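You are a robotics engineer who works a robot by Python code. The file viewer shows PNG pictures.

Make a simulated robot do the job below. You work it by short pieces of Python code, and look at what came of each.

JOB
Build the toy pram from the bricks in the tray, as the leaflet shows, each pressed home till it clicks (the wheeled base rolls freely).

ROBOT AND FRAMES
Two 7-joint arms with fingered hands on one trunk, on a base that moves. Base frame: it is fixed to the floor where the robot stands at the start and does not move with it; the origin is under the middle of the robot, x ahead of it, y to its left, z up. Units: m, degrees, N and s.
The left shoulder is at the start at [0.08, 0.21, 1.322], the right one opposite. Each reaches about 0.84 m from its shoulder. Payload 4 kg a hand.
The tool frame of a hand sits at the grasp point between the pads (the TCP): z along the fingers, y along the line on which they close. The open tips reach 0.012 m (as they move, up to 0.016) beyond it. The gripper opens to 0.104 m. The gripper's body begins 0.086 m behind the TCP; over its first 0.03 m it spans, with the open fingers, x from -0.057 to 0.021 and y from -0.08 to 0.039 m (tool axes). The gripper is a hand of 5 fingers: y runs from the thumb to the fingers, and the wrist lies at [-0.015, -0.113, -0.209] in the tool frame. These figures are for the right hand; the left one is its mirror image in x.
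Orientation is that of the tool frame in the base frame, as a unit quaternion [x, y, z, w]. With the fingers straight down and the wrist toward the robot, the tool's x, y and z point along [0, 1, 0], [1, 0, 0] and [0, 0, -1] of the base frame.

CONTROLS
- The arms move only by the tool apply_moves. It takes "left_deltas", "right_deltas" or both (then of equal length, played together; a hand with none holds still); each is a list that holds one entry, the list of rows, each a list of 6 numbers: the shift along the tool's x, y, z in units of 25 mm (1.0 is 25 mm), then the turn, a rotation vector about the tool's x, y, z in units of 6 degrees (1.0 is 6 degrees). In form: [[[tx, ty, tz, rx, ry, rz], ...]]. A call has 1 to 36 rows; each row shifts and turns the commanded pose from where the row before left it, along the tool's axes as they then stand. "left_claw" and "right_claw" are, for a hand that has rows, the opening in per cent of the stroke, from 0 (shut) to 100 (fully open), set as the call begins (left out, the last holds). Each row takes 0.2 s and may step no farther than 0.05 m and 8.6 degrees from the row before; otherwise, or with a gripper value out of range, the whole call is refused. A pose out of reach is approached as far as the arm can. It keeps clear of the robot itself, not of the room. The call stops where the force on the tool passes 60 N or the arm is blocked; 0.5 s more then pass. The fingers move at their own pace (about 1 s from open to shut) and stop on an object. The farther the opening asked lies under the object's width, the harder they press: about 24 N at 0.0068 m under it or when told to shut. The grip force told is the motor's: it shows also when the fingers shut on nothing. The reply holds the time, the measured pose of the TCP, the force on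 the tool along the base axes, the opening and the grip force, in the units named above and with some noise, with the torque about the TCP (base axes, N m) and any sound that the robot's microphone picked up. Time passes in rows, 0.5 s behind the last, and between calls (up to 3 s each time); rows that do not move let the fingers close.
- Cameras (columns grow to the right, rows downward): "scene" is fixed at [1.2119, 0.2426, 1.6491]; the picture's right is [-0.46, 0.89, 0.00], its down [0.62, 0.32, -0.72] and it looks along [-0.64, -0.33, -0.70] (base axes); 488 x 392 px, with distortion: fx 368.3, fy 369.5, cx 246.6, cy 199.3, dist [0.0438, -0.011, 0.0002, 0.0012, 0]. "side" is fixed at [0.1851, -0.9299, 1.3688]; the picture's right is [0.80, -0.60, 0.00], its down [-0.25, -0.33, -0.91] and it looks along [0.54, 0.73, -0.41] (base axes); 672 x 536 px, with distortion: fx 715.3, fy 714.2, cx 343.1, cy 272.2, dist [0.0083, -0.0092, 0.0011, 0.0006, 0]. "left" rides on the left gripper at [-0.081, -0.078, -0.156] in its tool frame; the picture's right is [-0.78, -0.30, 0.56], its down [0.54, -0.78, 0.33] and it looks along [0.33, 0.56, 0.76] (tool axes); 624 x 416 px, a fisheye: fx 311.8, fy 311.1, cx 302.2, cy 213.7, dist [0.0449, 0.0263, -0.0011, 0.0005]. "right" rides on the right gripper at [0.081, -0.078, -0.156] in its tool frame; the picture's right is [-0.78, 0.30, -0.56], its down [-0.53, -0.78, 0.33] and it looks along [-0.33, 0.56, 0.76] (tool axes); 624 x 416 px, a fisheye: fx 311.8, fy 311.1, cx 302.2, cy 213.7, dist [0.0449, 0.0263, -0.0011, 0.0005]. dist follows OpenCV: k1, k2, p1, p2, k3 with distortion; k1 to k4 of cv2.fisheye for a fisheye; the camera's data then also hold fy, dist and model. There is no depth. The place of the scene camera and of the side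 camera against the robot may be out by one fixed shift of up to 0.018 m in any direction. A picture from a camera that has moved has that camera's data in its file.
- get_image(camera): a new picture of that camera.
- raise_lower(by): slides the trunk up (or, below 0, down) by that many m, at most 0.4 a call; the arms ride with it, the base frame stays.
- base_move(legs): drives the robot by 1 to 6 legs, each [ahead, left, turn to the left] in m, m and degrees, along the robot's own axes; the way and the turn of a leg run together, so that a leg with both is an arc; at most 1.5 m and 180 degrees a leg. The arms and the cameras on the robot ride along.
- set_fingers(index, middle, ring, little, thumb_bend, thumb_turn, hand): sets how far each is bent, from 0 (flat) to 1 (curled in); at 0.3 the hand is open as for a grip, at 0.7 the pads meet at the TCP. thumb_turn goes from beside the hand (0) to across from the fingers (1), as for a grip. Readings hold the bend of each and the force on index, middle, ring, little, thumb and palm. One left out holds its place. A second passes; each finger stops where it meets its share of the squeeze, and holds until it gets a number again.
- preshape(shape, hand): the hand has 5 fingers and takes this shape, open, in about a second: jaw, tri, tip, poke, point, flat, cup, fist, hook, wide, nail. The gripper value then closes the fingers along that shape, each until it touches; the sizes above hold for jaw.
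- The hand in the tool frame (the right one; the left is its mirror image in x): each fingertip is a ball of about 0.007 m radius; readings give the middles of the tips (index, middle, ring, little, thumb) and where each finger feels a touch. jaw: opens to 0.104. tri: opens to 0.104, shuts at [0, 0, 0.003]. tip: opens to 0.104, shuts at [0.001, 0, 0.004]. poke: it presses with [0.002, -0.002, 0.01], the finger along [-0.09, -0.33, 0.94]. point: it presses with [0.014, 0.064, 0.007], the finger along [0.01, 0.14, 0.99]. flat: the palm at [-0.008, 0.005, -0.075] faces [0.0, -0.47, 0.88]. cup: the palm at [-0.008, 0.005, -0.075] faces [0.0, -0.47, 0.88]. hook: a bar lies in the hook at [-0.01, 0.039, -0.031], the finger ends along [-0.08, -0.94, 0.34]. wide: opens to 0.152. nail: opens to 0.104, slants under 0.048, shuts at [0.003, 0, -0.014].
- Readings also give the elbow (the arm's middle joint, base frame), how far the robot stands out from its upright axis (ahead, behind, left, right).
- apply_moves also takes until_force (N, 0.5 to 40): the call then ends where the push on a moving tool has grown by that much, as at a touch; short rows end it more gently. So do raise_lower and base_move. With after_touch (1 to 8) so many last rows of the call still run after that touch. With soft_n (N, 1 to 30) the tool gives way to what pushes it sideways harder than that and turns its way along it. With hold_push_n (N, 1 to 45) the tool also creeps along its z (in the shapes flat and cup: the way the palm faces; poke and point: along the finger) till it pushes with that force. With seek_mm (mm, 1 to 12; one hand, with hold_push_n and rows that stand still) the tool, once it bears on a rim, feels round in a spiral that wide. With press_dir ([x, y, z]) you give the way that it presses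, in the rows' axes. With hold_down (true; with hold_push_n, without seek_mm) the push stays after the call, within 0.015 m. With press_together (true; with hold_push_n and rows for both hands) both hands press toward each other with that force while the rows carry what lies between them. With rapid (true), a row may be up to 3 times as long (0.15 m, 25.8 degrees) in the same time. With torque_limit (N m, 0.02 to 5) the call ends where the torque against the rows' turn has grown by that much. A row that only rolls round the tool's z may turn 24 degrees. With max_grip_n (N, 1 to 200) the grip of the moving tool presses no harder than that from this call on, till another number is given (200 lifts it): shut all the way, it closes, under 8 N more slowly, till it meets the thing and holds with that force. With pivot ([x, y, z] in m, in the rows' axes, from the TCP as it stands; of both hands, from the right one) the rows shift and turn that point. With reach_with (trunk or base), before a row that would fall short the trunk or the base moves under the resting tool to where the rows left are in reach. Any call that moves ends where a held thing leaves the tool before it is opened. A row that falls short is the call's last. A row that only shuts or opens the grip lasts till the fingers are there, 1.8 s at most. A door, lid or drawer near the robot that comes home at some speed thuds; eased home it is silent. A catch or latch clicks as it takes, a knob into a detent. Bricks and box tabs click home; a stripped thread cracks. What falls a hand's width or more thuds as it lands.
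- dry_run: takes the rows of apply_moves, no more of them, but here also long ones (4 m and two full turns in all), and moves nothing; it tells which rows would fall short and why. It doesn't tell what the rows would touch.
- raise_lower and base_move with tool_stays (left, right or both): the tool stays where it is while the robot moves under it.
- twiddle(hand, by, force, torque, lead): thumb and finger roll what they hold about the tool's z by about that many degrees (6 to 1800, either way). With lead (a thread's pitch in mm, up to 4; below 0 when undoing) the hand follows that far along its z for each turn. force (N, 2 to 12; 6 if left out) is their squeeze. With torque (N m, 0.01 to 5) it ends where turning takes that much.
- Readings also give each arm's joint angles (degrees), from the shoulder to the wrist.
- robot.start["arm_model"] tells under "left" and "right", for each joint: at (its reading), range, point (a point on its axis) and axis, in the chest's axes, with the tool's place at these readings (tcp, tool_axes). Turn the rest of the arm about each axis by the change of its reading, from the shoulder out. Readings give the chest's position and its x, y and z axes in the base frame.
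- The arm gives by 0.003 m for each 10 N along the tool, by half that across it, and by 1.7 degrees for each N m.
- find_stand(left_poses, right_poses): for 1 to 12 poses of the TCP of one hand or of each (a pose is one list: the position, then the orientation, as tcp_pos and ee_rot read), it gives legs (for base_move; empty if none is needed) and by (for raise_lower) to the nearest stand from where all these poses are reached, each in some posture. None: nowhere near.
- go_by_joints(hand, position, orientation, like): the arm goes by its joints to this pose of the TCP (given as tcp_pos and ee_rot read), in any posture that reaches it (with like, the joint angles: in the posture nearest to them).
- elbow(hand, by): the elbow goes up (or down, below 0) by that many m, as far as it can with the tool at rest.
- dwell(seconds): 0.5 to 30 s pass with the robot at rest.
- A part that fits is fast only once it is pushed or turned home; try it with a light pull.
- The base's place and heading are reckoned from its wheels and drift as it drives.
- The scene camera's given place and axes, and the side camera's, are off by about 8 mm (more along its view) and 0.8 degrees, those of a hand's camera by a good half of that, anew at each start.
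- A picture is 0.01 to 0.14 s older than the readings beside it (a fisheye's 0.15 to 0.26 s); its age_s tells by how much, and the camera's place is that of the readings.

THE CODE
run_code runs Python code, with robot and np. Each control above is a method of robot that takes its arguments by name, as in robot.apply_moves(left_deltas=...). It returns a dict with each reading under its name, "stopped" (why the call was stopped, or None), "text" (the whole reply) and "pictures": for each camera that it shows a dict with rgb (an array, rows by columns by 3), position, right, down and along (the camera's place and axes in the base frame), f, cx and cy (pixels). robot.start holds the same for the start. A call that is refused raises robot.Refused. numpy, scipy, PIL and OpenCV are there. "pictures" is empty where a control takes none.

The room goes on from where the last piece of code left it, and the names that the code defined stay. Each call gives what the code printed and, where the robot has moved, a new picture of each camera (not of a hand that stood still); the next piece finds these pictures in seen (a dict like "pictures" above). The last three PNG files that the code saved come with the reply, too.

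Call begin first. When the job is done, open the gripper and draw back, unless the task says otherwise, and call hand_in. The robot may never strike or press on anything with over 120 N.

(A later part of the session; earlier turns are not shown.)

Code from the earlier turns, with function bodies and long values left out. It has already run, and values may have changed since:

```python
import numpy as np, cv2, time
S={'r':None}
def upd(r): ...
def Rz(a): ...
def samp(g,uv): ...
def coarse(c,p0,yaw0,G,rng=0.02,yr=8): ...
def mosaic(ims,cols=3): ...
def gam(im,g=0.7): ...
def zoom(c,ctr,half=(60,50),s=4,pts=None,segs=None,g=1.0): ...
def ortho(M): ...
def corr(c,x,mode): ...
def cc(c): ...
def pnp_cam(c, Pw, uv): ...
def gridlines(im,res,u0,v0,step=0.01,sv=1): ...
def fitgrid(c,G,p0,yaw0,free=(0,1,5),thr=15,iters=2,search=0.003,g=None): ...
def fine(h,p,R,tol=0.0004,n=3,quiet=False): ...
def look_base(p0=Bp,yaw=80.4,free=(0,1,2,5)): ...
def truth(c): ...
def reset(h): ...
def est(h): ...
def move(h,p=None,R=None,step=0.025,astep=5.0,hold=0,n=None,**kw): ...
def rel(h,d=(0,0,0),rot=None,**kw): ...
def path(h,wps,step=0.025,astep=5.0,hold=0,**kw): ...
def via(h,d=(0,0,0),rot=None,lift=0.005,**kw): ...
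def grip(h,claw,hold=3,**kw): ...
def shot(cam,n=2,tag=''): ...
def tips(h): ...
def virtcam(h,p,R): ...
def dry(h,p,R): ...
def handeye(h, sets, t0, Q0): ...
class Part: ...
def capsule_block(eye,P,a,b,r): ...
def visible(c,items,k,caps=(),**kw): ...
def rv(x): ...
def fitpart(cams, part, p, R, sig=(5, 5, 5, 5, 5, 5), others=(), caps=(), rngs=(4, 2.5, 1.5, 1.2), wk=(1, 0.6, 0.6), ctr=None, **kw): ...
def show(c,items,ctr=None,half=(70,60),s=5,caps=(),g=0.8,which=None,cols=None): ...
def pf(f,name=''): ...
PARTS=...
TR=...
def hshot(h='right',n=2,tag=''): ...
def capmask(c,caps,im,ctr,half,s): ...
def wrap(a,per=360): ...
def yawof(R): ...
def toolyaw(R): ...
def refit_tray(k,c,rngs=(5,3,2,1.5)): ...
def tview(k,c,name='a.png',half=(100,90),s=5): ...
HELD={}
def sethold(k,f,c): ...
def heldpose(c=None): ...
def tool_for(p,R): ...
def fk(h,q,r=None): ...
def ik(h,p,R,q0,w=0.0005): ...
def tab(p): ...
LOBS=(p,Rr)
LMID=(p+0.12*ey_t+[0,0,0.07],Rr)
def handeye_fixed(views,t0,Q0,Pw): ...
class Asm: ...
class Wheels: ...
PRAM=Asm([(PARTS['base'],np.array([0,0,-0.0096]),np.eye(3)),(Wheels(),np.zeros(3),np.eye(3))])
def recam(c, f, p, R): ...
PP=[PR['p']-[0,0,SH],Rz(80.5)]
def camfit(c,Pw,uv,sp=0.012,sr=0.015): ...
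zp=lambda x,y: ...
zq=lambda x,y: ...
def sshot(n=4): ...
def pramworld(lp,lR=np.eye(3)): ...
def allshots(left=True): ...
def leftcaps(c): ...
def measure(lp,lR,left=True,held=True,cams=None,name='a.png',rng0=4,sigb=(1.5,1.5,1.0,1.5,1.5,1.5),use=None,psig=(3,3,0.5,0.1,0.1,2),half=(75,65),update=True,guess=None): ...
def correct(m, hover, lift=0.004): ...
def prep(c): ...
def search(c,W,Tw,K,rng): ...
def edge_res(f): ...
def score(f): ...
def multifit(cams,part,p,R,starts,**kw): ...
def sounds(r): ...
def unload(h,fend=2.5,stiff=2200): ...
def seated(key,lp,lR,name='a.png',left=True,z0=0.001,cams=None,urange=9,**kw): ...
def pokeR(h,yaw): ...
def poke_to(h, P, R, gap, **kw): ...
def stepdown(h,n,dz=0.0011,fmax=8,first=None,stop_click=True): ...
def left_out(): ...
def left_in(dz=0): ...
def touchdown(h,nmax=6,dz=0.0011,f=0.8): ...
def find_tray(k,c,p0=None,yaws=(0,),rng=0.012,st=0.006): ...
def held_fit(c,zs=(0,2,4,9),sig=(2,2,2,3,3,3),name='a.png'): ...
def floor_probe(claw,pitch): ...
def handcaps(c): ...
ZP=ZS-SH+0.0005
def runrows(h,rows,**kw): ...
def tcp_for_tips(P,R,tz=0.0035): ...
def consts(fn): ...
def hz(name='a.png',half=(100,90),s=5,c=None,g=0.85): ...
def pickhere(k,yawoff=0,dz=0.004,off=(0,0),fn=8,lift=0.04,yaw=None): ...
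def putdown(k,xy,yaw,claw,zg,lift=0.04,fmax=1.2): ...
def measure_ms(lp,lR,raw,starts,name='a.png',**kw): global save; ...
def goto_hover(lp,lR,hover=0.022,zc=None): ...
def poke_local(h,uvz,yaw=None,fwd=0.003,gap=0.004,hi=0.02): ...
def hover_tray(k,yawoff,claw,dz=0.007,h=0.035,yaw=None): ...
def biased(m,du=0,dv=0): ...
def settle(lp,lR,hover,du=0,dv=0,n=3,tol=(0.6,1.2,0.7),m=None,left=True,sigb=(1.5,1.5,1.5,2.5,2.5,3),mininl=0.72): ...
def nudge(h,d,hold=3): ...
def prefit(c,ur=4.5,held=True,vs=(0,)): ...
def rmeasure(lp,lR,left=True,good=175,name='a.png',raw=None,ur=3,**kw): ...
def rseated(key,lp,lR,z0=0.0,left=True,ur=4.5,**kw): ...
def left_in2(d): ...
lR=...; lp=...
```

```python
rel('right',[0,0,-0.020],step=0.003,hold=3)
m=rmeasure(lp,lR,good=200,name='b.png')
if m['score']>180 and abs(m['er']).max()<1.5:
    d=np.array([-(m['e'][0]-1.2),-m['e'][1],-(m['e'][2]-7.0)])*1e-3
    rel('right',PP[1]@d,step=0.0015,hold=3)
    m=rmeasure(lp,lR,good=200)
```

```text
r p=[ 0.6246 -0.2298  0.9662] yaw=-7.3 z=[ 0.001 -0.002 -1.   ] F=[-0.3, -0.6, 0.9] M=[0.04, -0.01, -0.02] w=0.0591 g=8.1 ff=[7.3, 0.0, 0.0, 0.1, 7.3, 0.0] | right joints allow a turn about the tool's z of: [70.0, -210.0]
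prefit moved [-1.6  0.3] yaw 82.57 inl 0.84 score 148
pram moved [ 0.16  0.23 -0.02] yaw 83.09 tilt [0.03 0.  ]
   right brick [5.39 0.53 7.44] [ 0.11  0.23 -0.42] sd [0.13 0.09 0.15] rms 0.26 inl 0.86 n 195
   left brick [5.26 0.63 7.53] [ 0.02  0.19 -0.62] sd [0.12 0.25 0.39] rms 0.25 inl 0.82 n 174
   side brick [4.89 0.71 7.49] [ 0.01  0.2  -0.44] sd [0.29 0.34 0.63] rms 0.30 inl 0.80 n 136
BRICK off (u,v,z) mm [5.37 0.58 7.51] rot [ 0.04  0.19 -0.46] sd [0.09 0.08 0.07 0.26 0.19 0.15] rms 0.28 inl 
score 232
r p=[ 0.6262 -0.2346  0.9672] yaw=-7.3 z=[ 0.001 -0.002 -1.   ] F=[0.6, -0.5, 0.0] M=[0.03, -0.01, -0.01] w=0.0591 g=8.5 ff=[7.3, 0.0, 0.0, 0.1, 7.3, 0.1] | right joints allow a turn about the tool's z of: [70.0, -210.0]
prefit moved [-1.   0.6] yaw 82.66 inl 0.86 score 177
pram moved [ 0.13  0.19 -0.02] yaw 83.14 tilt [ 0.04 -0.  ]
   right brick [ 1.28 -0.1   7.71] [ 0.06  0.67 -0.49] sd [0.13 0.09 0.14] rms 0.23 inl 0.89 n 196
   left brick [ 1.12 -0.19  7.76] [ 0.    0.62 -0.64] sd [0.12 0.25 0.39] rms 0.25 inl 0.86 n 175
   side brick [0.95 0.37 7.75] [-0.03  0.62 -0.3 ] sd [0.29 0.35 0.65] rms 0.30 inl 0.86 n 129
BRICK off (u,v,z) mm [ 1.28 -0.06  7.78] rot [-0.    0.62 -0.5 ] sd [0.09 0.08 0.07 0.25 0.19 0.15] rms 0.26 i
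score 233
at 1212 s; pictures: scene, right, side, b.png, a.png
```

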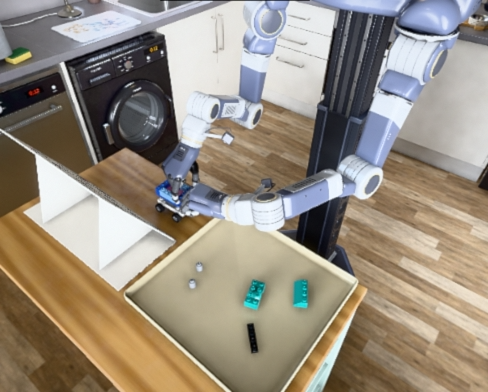

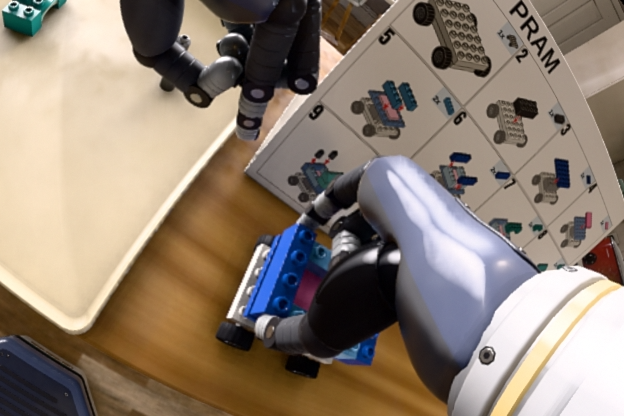

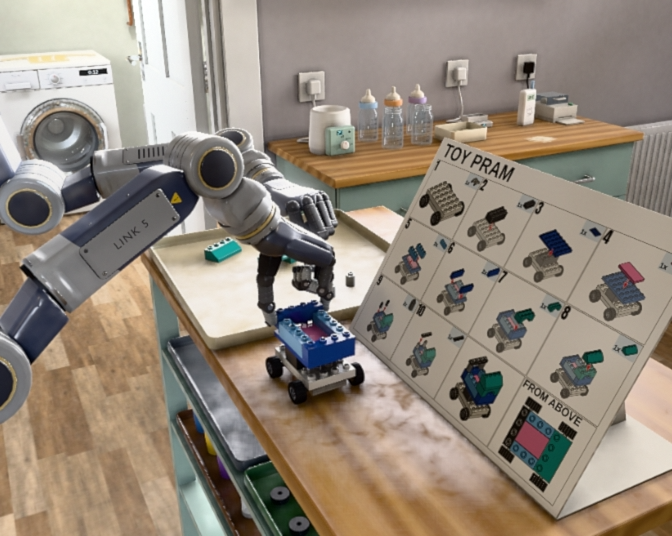

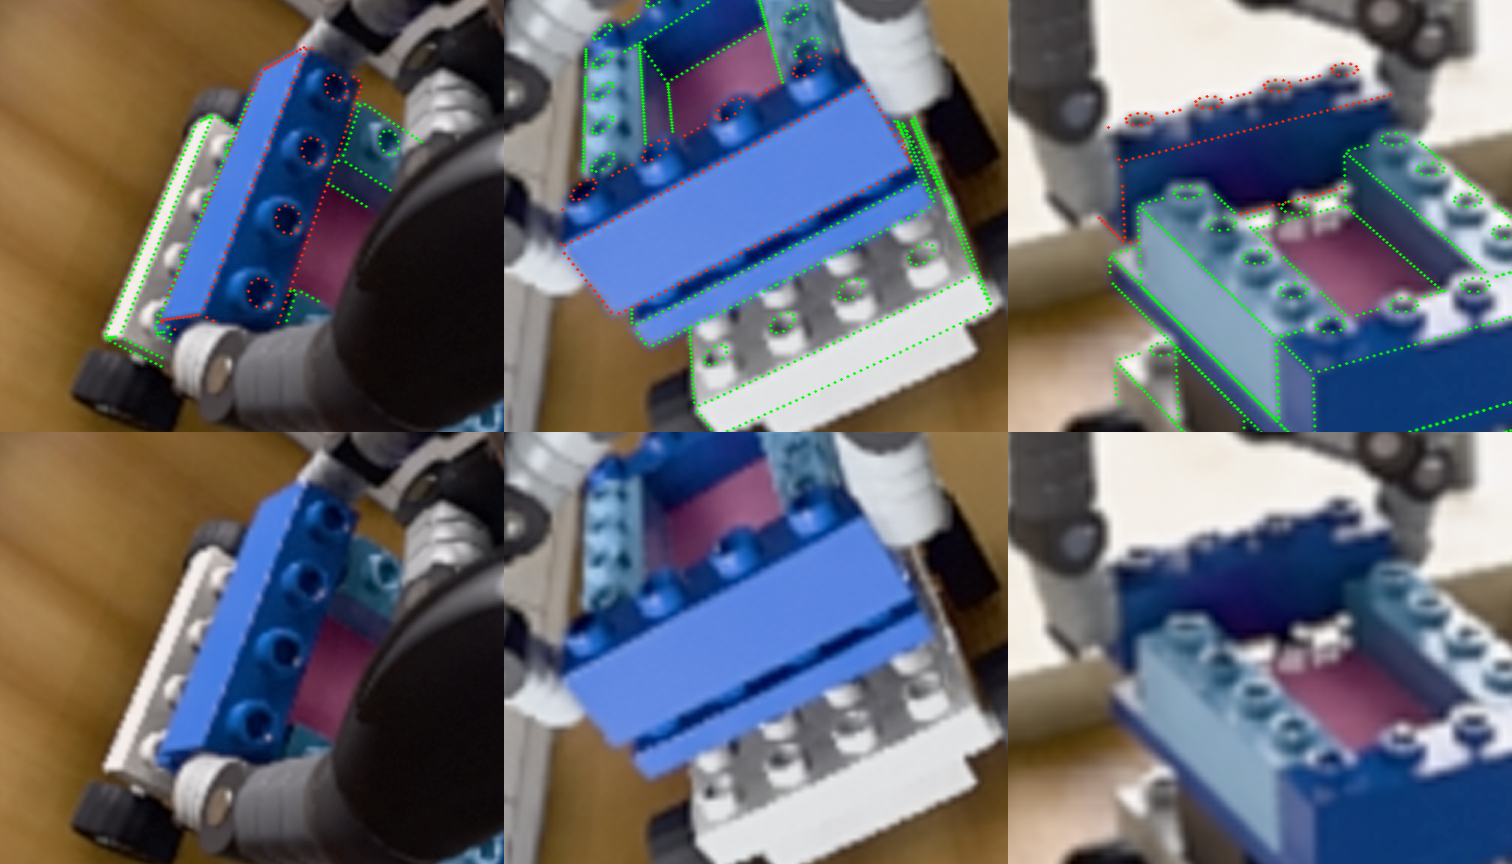

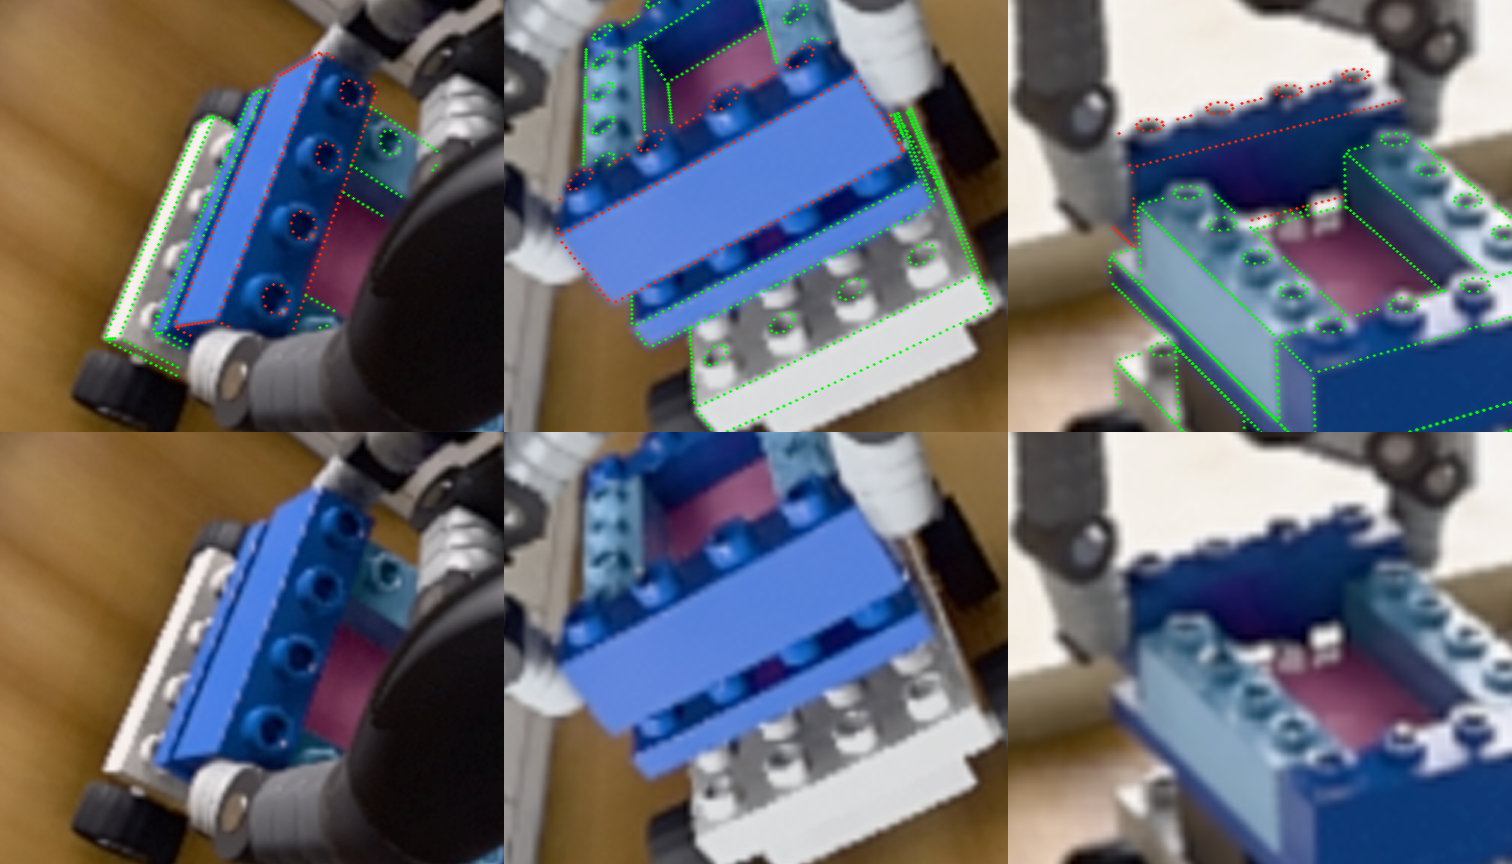

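```python
nudge('right',PP[1]@np.array([-0.0006,0,-0.0012]),hold=2)
nudge('right',PP[1]@np.array([-0.0006,0,-0.0012]),hold=3)
stepdown('right',5,dz=0.0011,fmax=2.2)
m=rmeasure(lp,lR,good=200)
```

```text
nudge [-0.1 -0.6 -1.2] F [-0.01, -0.06, 0.09] []
nudge [-0.1 -0.6 -1.2] F [-0.18, -0.18, 0.11] []
down 1.1 p [0.6259, -0.2341, 0.9624] F [-0.39 -0.38  0.44] ff [7.5, 0.1, 7.5] tip [ 0.8 34.5  4.1] []
down 2.2 p [0.6263, -0.2345, 0.9619] F [0.14 0.46 0.48] ff [7.7, 0.0, 7.5] tip [ 0.8 34.5  4.1] []
down 3.3 p [0.6263, -0.2346, 0.9614] F [-0.35 -0.32  2.74] ff [7.3, 0.0, 7.8] tip [ 0.8 34.5  4.1] []
prefit moved [-0.5  1.1] yaw 82.63 inl 0.90 score 178
pram moved [ 0.06 -0.2  -0.03] yaw 83.04 tilt [0.05 0.  ]
   right brick [-0.27 -0.37  3.12] [-0.01 -0.4  -0.06] sd [0.13 0.09 0.15] rms 0.23 inl 0.88 n 194
   left brick [-0.38 -0.42  3.19] [-0.1  -0.51  0.18] sd [0.13 0.25 0.4 ] rms 0.27 inl 0.80 n 175
   side brick [-0.49 -0.21  3.18] [-0.13 -0.45  0.75] sd [0.28 0.34 0.61] rms 0.23 inl 0.90 n 117
BRICK off (u,v,z) mm [-0.26 -0.36  3.19] rot [-0.08 -0.47 -0.01] sd [0.09 0.08 0.07 0.25 0.2  0.15] rms 0.26 i
score 233
at 1217 s; pictures: scene, right, side, a.png
```

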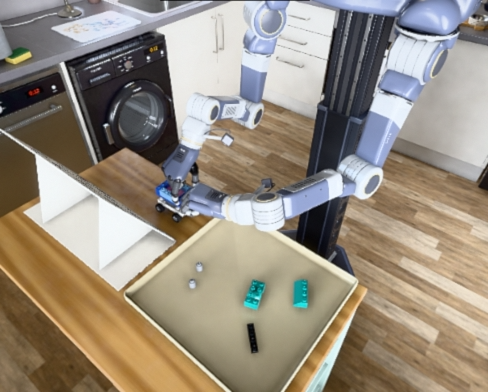

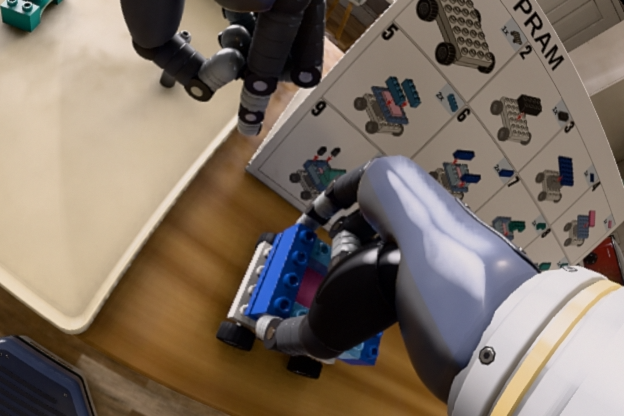

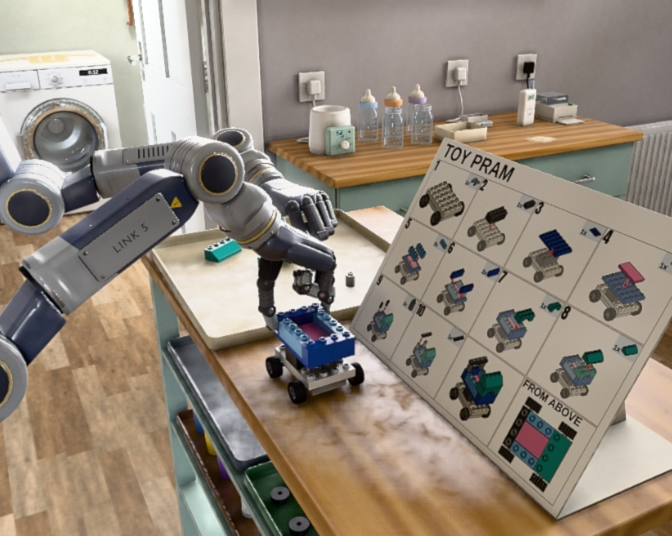

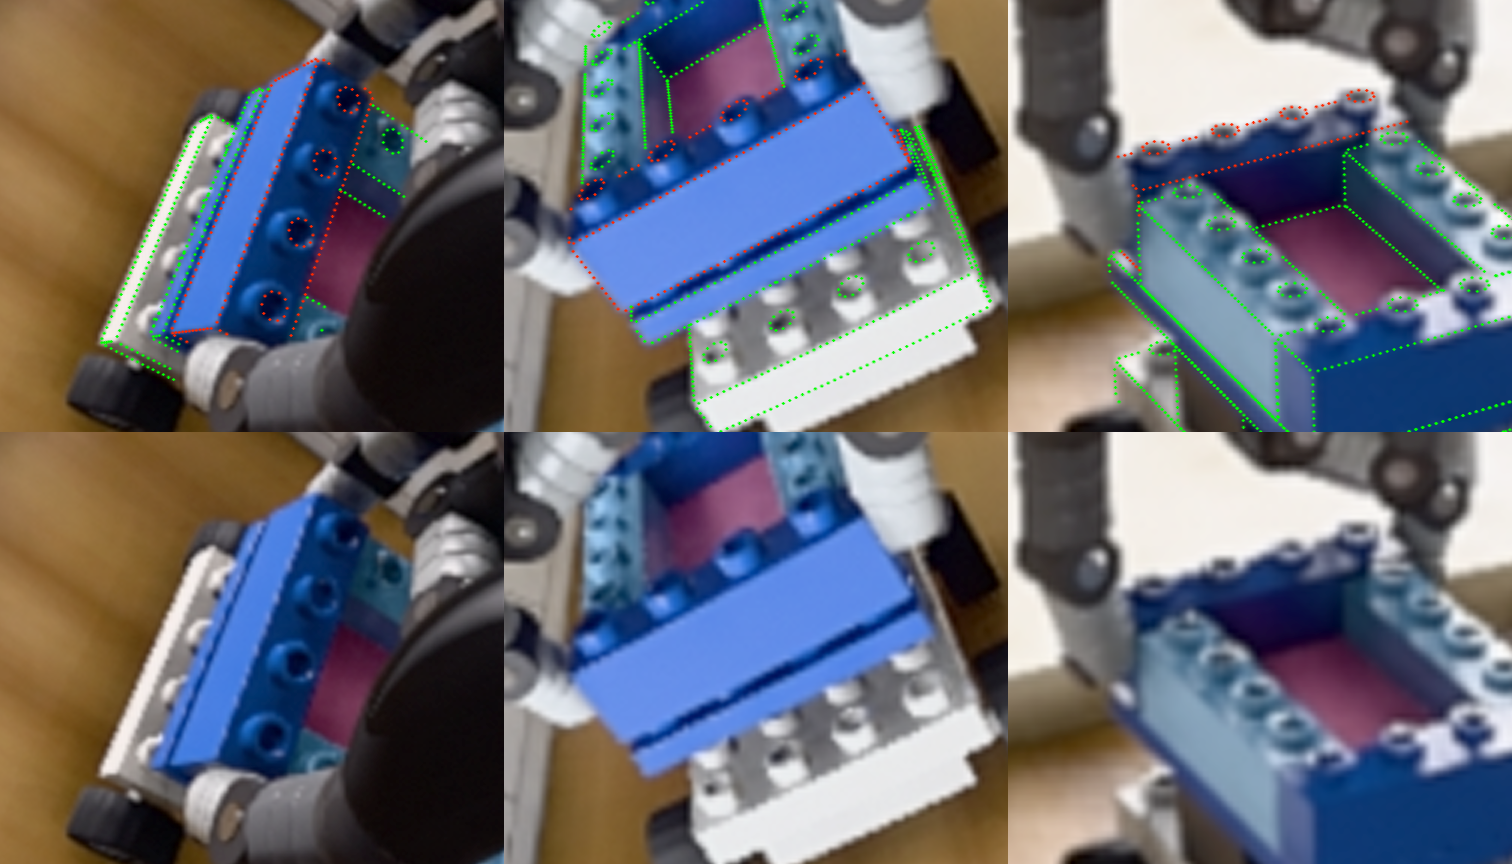

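```python
unload('right',fend=1.0,stiff=2000)
grip('right',74,hold=4)
rel('right',[0,0,0.05],step=0.006,hold=1,quiet=True)
rel('right',PP[1]@np.array([-0.06,0,0]),step=0.02,hold=1,quiet=True)
upd(robot.preshape(shape='poke',hand='right'))
m=rseated('blueA',lp,lR,z0=0.003)
if abs(m['e'][2]-3.2)<1 and np.abs(m['e'][:2]).max()<1:
    PtR,RpR=poke_local('right',[-0.024,0.024,0.0492],fwd=0.003)
    PtL,RpL=poke_local('left',[0.040,0.0,0.0492+0.003],yaw=yawof(PP[1])-180,fwd=0.003,gap=0.004)
    m=rseated('blueA',lp,lR,z0=0.003,name='b.png')
```

```text
unload F 2.95 up 1.1 []
  unload F 1.79 up 1.1 []
  F -0.73
r p=[ 0.6259 -0.2349  0.9622] yaw=-7.3 z=[ 0.001 -0.002 -1.   ] F=[0.6, 0.2, 0.0] M=[0.04, 0.0, -0.03] w=0.078 g=0.0 ff=[0.0, 0.1, 0.1, 0.0, 0.0, 0.0] | right joints allow a turn about the tool's z of: [70.0, -210.0]
prefit moved [0. 1.] yaw 82.68 inl 0.78 score 535
   right pram dx [ 0.09  0.01 -0.95  0.05  0.16 -0.23] rms 0.24 inl 0.93 n 1045
   left pram dx [-0.42 -0.95 -0.29  0.11  0.16  0.1 ] rms 0.31 inl 0.76 n 1057
   side pram dx [ 2.1   0.22 -1.18 -0.09 -0.15 -0.28] rms 0.23 inl 0.91 n 1132
pram moved [-0.17 -0.02 -0.01] yaw 82.95 tilt [ 0.05 -0.07]
   scores [307. 308. 308. 308. 243.] [0.0, 0.0, 0.0, 0.0, 1.3]
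   right brick [0.05 0.01 3.28] [-0.1  -0.61  0.15] sd [0.13 0.06 0.13] rms 0.31 inl 0.78 n 232
   left brick [-0.25 -0.24  3.21] [-0.06 -0.65 -0.15] sd [0.09 0.24 0.37] rms 0.24 inl 0.87 n 203
   side brick [-0.21 -0.11  3.27] [-0.15 -0.6   0.41] sd [0.24 0.32 0.55] rms 0.22 inl 0.92 n 150
BRICK off (u,v,z) mm [ 0.   -0.13  3.29] rot [-0.13 -0.64  0.13] sd [0.07 0.07 0.06 0.24 0.17 0.12] rms 0.27 inl 0.82
tip local [-23.4  27.6  59.9]
tip local [42.9  0.3 63. ]
prefit moved [-0.7  1.1] yaw 82.87 inl 0.79 score 398
   right pram dx [-0.1  -0.2  -0.16  0.01  0.29 -0.35] rms 0.25 inl 0.91 n 762
   left pram dx [-1.01 -0.03 -0.97  0.17  0.25 -0.51] rms 0.25 inl 0.88 n 895
   side pram dx [ 1.79  0.19 -0.78  0.06 -0.15 -0.58] rms 0.25 inl 0.88 n 1056
pram moved [ 0.27 -0.06 -0.09] yaw 83.35 tilt [ 0.03 -0.04]
   scores [131. 177. 177. 177. 148.] [3.1, 0.1, 0.0, 0.0, 1.2]
   right brick [ 0.3  -0.11  3.83] [-0.86 -0.8   0.45] sd [0.22 0.09 0.17] rms 0.25 inl 0.91 n 132
   left brick [ 0.26 -0.34  3.83] [-0.82 -0.96  0.45] sd [0.1  0.14 0.28] rms 0.22 inl 0.92 n 139
   side brick [ 0.01 -0.31  3.83] [-0.86 -0.89  0.62] sd [0.3  0.57 0.87] rms 0.23 inl 0.86 n 69
BRICK off (u,v,z) mm [ 0.29 -0.29  3.84] rot [-0.85 -0.88  0.45] sd [0.1  0.12 0.14 0.34 0.34 0.16] rms 0.24 inl 0.90
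at 1234 s; pictures: scene, right, left, side, a.png, b.png
```

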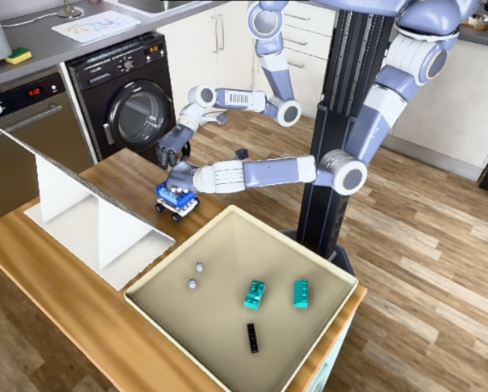

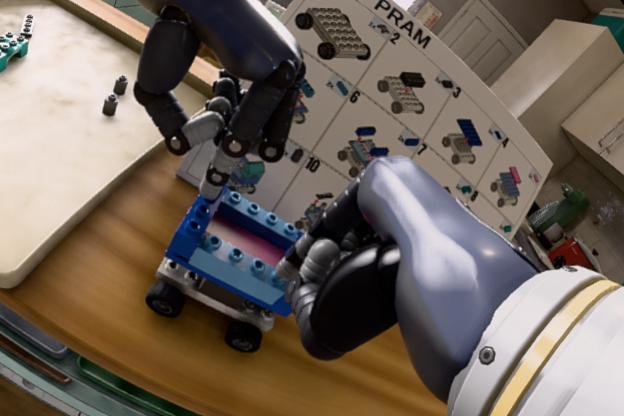

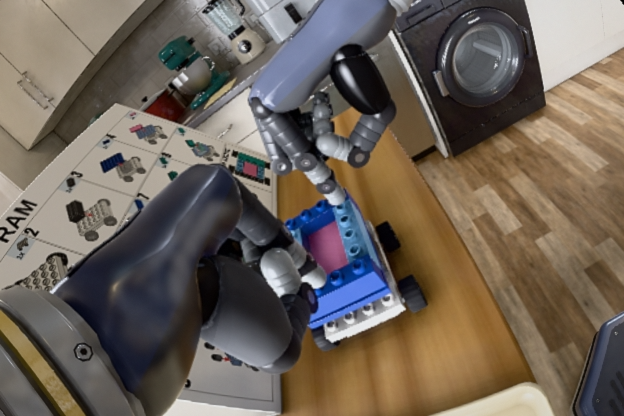

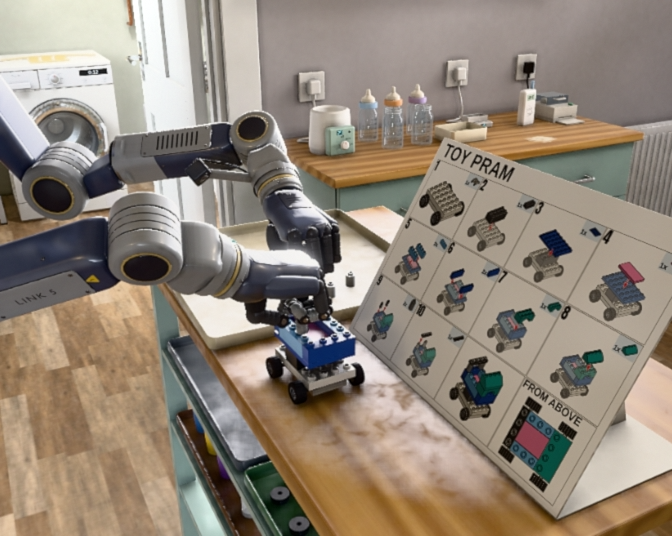

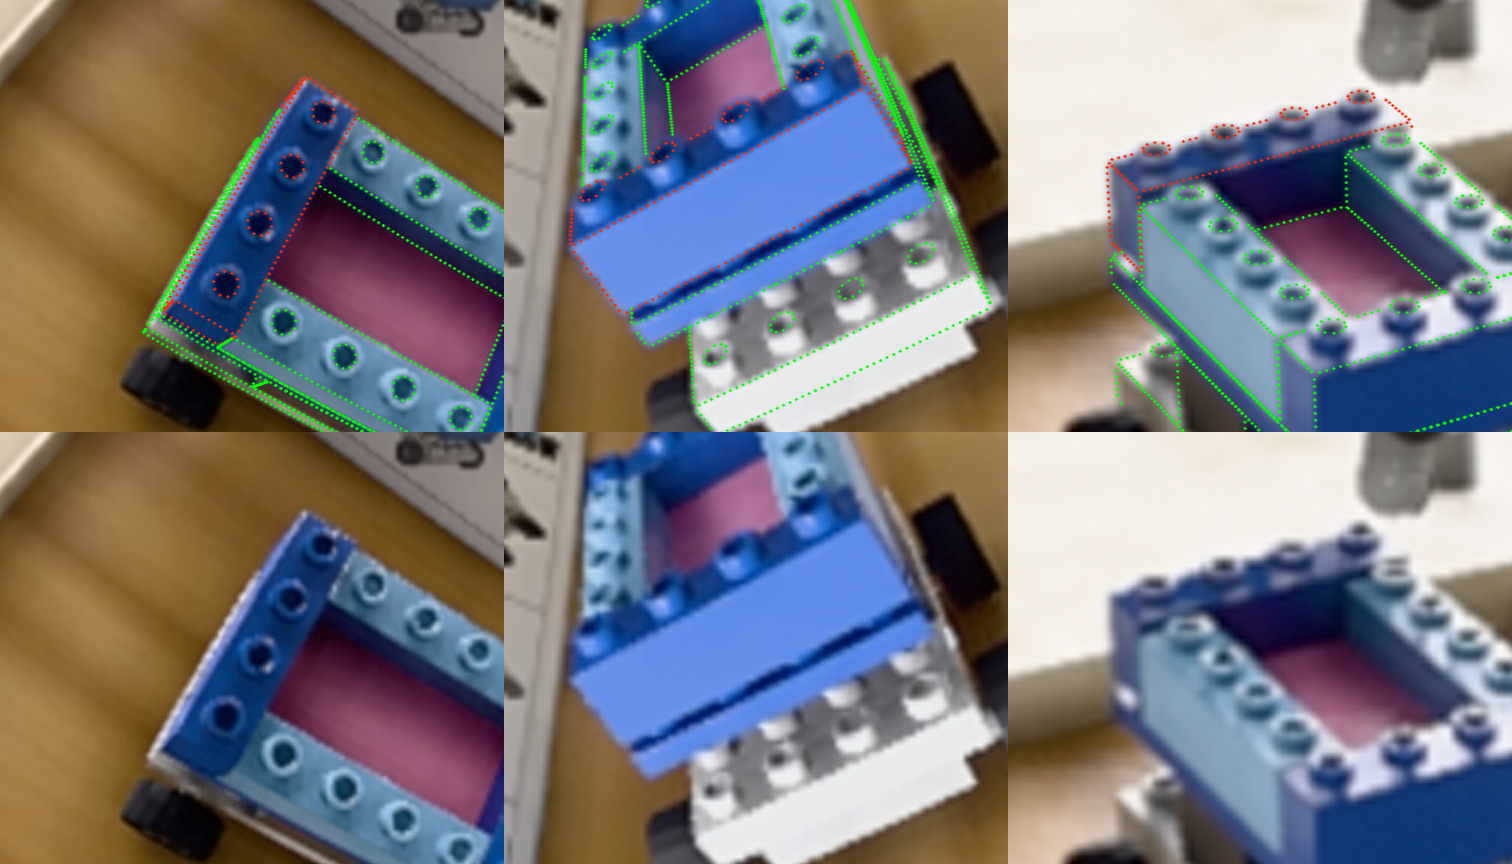

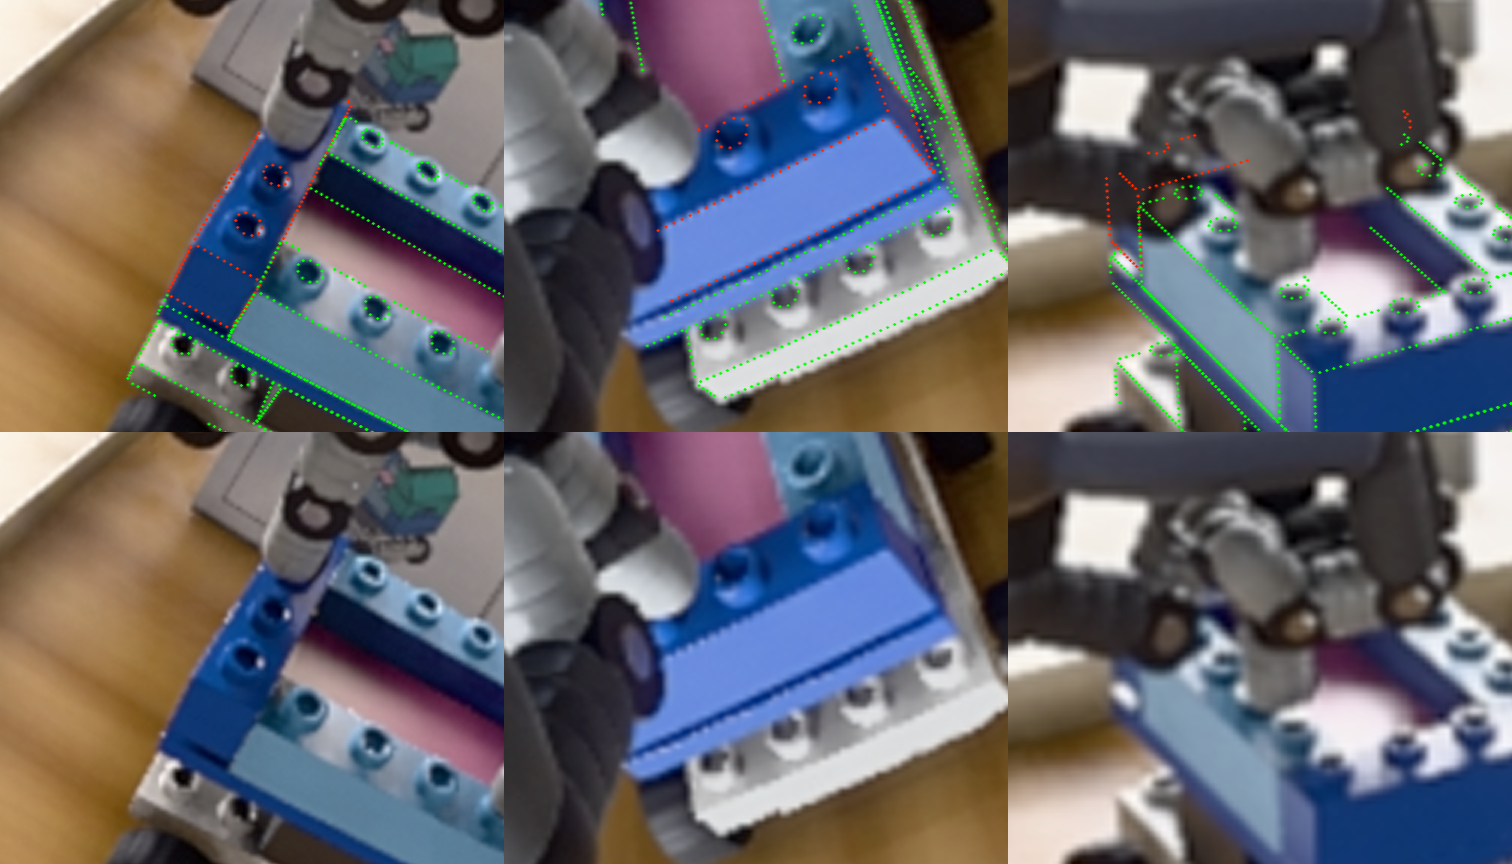

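```python
stepdown('right',10,dz=0.0014,fmax=6.5,stop_click=False)
stepdown('left',18,dz=0.0012,fmax=15)
print(S['r']['left_touch'],'right F',S['r']['right_mean force'])
m=rseated('blueA',lp,lR,z0=0.0005)
```

```text
down 1.4 p [0.5899, -0.2972, 0.9781] F [ 0.14  0.06 -0.35] ff [0.0, 0.0, 0.0] tip [1.8 0.6 3.4] []
down 2.8 p [0.5896, -0.2955, 0.9752] F [-0.35  0.13  0.07] ff [0.1, 0.0, 0.0] tip [1.8 0.6 3.4] []
down 4.2 p [0.5891, -0.2961, 0.9751] F [0.18 0.41 0.08] ff [0.7, 0.0, 0.0] tip [1.8 0.6 3.4] []
down 5.6 p [0.5891, -0.2945, 0.976] F [-0.54  0.02  3.56] ff [3.6, 0.0, 0.0] tip [2.2 0.5 2.8] []
down 7.0 p [0.5882, -0.2954, 0.9754] F [-0.17 -0.28  4.38] ff [3.9, 0.0, 0.0] tip [1.6 0.3 2.1] []
down 8.4 p [0.5881, -0.2965, 0.9753] F [-0.73 -0.06  6.47] ff [7.6, 0.1, 0.1] tip [1.4 2.  3.2] []
down 9.8 p [0.588, -0.2965, 0.9751] F [-0.09 -0.19  8.37] ff [8.4, 0.0, 0.0] tip [2.  0.8 3.6] []
down 1.2 p [0.6298, -0.2306, 0.9799] F [ 0.03 -0.07  0.25] ff [0.0, 0.1, 0.0] tip [-1.7  0.   3.2] []
down 2.4 p [0.6291, -0.2307, 0.9792] F [ 0.08 -0.05 -0.47] ff [0.0, 0.1, 0.1] tip [-1.7  0.   3.2] []
down 3.6 p [0.6304, -0.2319, 0.9771] F [0.13 0.2  0.31] ff [0.0, 0.0, 0.1] tip [-3.2 -0.9  2.5] []
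down 4.8 p [0.6303, -0.2308, 0.9774] F [ 0.31 -0.32 -0.07] ff [0.0, 0.0, 0.1] tip [-2.9  0.9  2.6] []
down 6.0 p [0.6297, -0.2304, 0.9757] F [-0.3  -0.25  0.07] ff [0.1, 0.0, 0.0] tip [-2.9  0.9  2.6] []
down 7.2 p [0.6302, -0.2303, 0.974] F [ 0.09 -0.03  0.11] ff [0.3, 0.0, 0.0] tip [-1.4  1.6  3.7] []
down 8.4 p [0.6305, -0.2303, 0.9736] F [-0.45  0.11  0.22] ff [0.7, 0.0, 0.1] tip [-1.4  1.6  3.7] []
down 9.6 p [0.6293, -0.2308, 0.9735] F [-0.09  0.08  1.67] ff [2.0, 0.0, 0.0] tip [-1.4  1.6  3.7] []
down 10.8 p [0.6302, -0.229, 0.9728] F [-0.08 -0.17  2.92] ff [2.9, 0.1, 0.0] tip [-1.5 -0.3  2.9] []
down 12.0 p [0.6301, -0.2292, 0.9724] F [0.55 0.42 4.19] ff [4.7, 0.1, 0.0] tip [-2.2  1.2  2.8] []
down 13.2 p [0.6287, -0.2299, 0.9717] F [-0.85  0.    5.9 ] ff [5.7, 0.1, 0.0] tip [-2.2 -0.4  2.4] []
down 14.4 p [0.6286, -0.2302, 0.9714] F [-0.3   0.01  6.48] ff [5.7, 0.0, 0.0] tip [-2.3  0.1  2.5] []
down 15.6 p [0.6302, -0.2307, 0.9708] F [-0.11 -0.29  8.15] ff [6.8, 0.0, 0.0] tip [-2.3  0.1  2.5] []
down 16.8 p [0.6306, -0.23, 0.9653] F [-0.2   0.13  0.29] ff [0.0, 0.1, 0.0] tip [-2.3  0.1  2.5] []
down 18.0 p [0.6294, -0.2308, 0.9639] F [0.11 0.01 0.31] ff [0.0, 0.0, 0.1] tip [-2.3  0.1  2.5] []
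down 19.2 p [0.6294, -0.2309, 0.9627] F [-0.27 -0.16  0.18] ff [0.0, 0.1, 0.1] tip [-2.3  0.1  2.5] []
down 20.4 p [0.6288, -0.2308, 0.9628] F [-0.17  0.28  0.21] ff [0.1, 0.1, 0.1] tip [-2.3  0.1  2.5] []
down 21.6 p [0.6308, -0.232, 0.9604] F [ 0.17 -0.01 -0.03] ff [0.0, 0.0, 0.0] tip [-2.3  0.1  2.5] []
Traceback (most recent call last):
  File "code166", line 3, in <module>
    print(S['r']['left_touch'],'right F',S['r']['right_mean force'])
          ~~~~~~^^^^^^^^^^^^^^
KeyError: 'left_touch'
at 1257 s; pictures: scene, right, left, side
```

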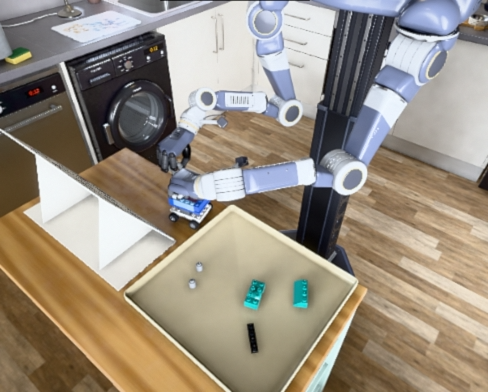

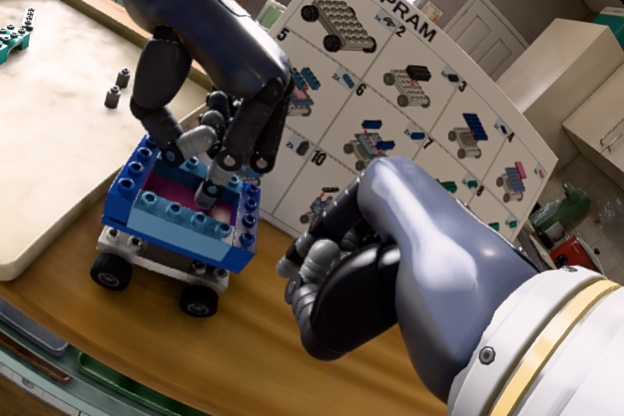

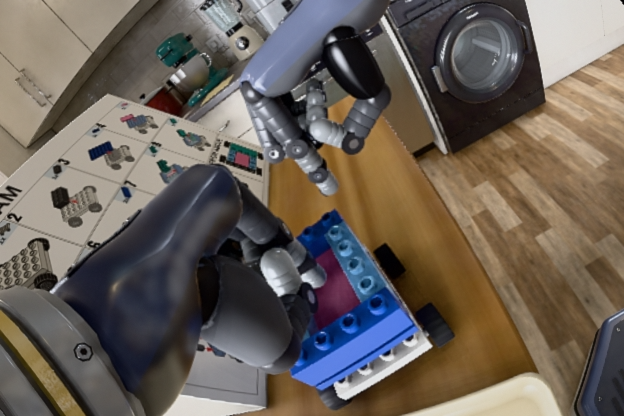

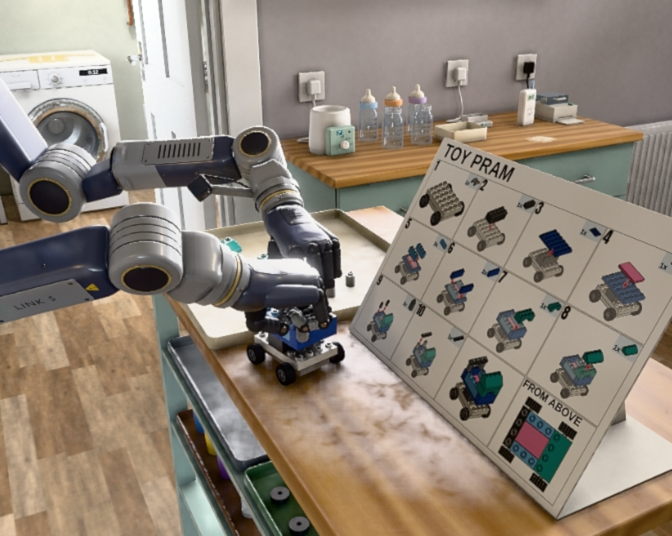

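```python
reset('left'); reset('right')
rel('left',[0,0,0.045],step=0.005,hold=1)
rel('right',[0,0,0.03],step=0.006,hold=2)
raw=allshots(True)
PP[0]=PP[0]+PP[1]@np.array([0.052,0,0])
prefit(raw[0],12,held=False,vs=(-3,0,3))
m=seated('blueA',lp,lR,z0=0.002,cams=raw,urange=0)
print(tab(PP[0]))
```

```text
l p=[ 0.6305 -0.23    1.0054] yaw=-96.3 z=[-0.128 -0.316 -0.94 ] F=[-0.2, -0.3, -0.4] M=[0.02, 0.0, 0.03] w=0.0002 g=0.1 ff=[0.0, 0.1, 0.0, 0.1, 0.1, 0.0] | left joints allow a turn about the tool's z of: [60.0, -190.0]
r p=[ 0.5896 -0.2956  0.9992] yaw=-8.2 z=[ 0.336  0.051 -0.941] F=[0.1, 0.4, -0.2] M=[0.04, 0.03, -0.01] w=0.0001 g=0.0 ff=[0.1, 0.0, 0.1, 0.0, 0.0, 0.0] | right joints allow a turn about the tool's z of: [90.0, -240.0]
prefit moved [-5.4  0.2] yaw 85.05 inl 0.47 score 159
   right pram dx [ 0.55 -0.03 -1.23 -0.11  0.01  0.37] rms 0.45 inl 0.54 n 947
   left pram dx [ 0.05  0.45 -1.04 -0.04 -0.06  0.69] rms 0.46 inl 0.56 n 995
   side pram dx [-0.32  0.35  0.66 -0.43 -0.27  1.84] rms 0.42 inl 0.59 n 1016
pram moved [ 1.42  0.5  -0.01] yaw 88.11 tilt [-0.02  0.02]
   scores [124. 116. 107. 106. 100.] [0.0, 2.1, 2.9, 3.6, 5.5]
   right brick [1.24 0.9  0.76] [ 7.11 -2.29  1.67] sd [0.31 0.09 0.17] rms 0.37 inl 0.70 n 187
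   left brick [1.12 0.56 0.73] [ 7.07 -2.25  1.76] sd [0.22 0.09 0.17] rms 0.21 inl 0.92 n 232
   side brick [1.66 1.39 0.78] [ 7.07 -2.31  1.56] sd [0.52 0.66 0.84] rms 0.31 inl 0.75 n 82
BRICK off (u,v,z) mm [1.19 0.48 0.77] rot [ 7.08 -2.3   1.64] sd [0.21 0.09 0.12 0.28 0.3  0.12] rms 0.28 inl 0.83
[[ 0.655 -0.118  0.917]]
at 1262 s; pictures: scene, right, left, side, a.png
```

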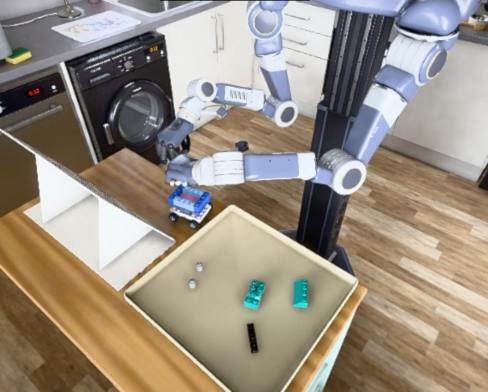

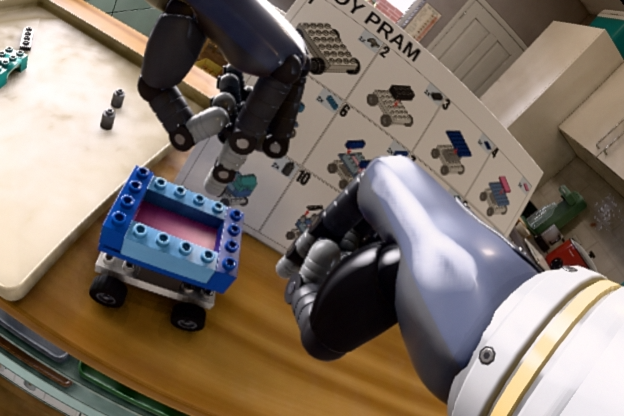

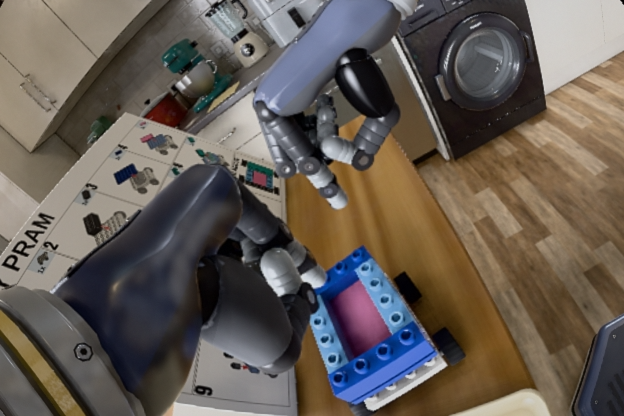

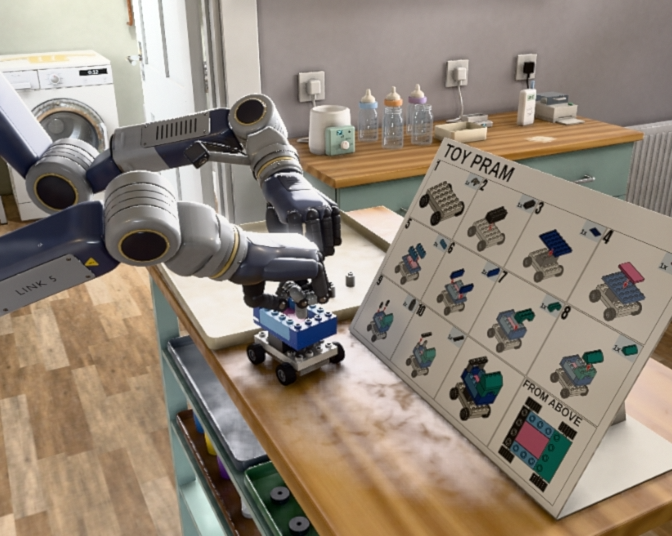

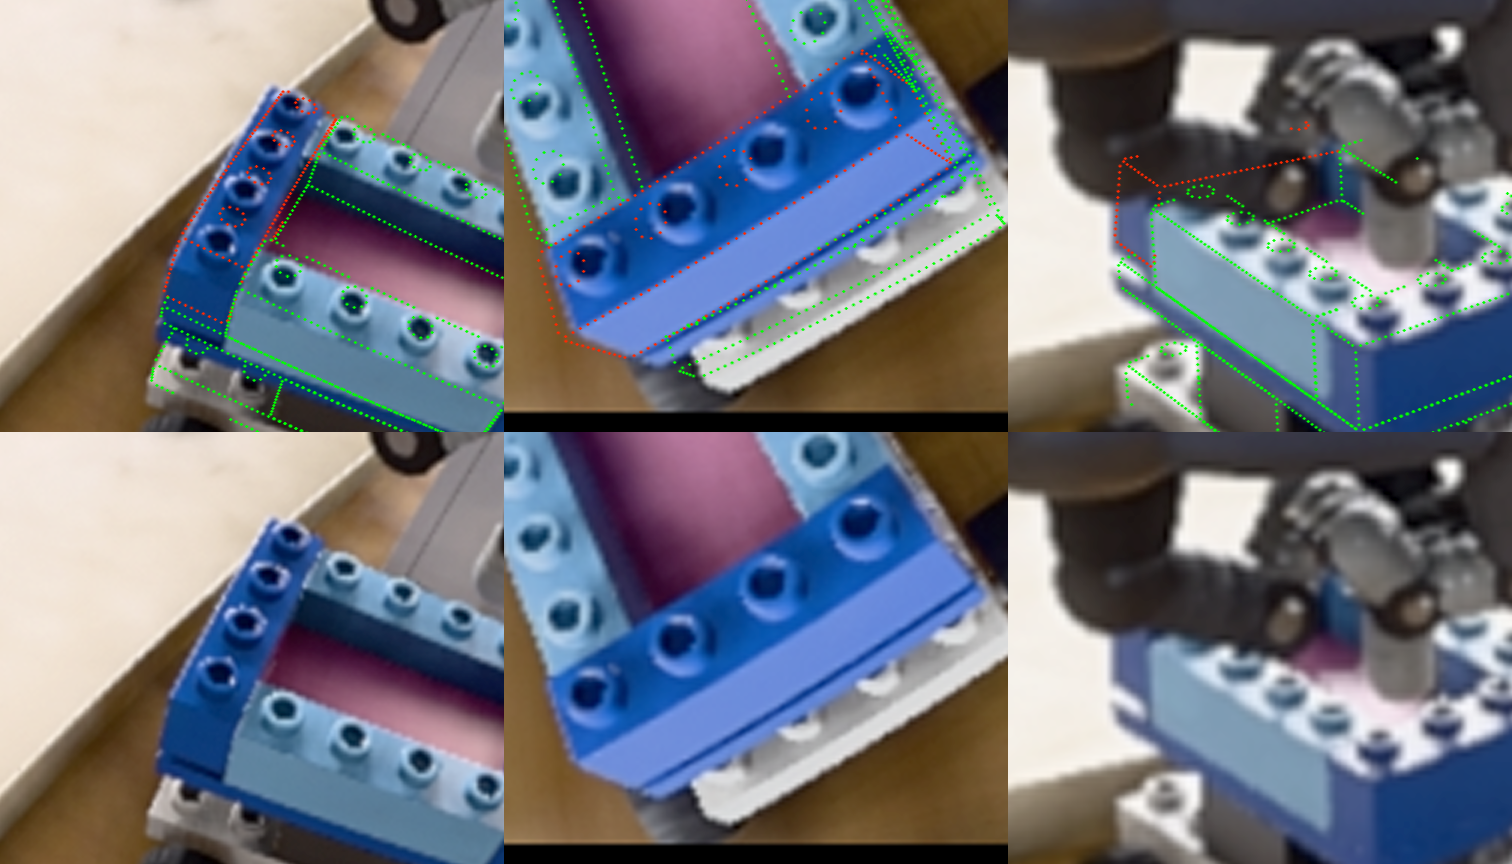

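```python
def findpram(c,yaws=(-6,-3,0,3,6),us=(-4,0,4),vs=(-4,0,4),held=False):
    oth=[]
    if held:
        bp,bR=heldpose(); oth=[(HELD['part'],bp,bR)]
    out=[]
    for dy in yaws:
        for du in us:
            for dv in vs:
                f=fitpart([c],PRAM,PP[0]+PP[1]@np.array([du,dv,0])*1e-3,Rz(dy)@PP[1],sig=(4,4,0.03,0.03,0.03,3),others=oth,rngs=(4,2.5,1.5))
                out.append((score(f),f))
    out.sort(key=lambda t:-t[0]); f=out[0][1]
    print([round(o[0]) for o in out[:6]])
    PP[0]=np.r_[f['p'][:2],ZP]; PP[1]=Rz(yawof(f['R']))
    print('pram',PP[0],'yaw %.2f inl %.2f'%(yawof(f['R']),f['inl']),tab(PP[0]))
    return f
findpram(raw[0],yaws=(-3,0,3,6),us=(-3,1),vs=(-2,2,6))
m=seated('blueA',lp,lR,z0=0.0025,cams=raw,urange=0)
```

```text
[478, 477, 477, 381, 300, 300]
pram [ 0.6246 -0.2238  0.9166] yaw 93.78 inl 0.82 [[ 0.653 -0.116  0.917]]
   right pram dx [-0.1  -0.39 -0.67 -0.07  0.42 -0.35] rms 0.26 inl 0.92 n 943
   left pram dx [ 0.42  0.49 -0.05  0.19  0.36 -0.45] rms 0.33 inl 0.78 n 955
   side pram dx [ 1.65  0.39 -0.61  0.   -0.11 -0.45] rms 0.22 inl 0.90 n 1035
pram moved [ 0.25 -0.36 -0.11] yaw 94.15 tilt [ 0.04 -0.05]
   scores [244. 244. 256. 256. 257.] [1.5, 1.5, 0.1, 0.0, 0.0]
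   right brick [-0.53 -0.34  2.56] [ 0.4  -0.42 -0.5 ] sd [0.17 0.09 0.16] rms 0.27 inl 0.81 n 176
   left brick [-0.45 -0.14  2.52] [ 0.39 -0.49 -0.26] sd [0.08 0.08 0.15] rms 0.27 inl 0.79 n 232
   side brick [-0.07 -0.64  2.6 ] [ 0.43 -0.47 -0.42] sd [0.32 0.6  0.91] rms 0.22 inl 0.87 n 72
BRICK off (u,v,z) mm [-0.45 -0.2   2.57] rot [ 0.42 -0.47 -0.3 ] sd [0.07 0.08 0.1  0.26 0.21 0.11] rms 0.27 inl 0.80
at 1262 s; pictures: a.png
```

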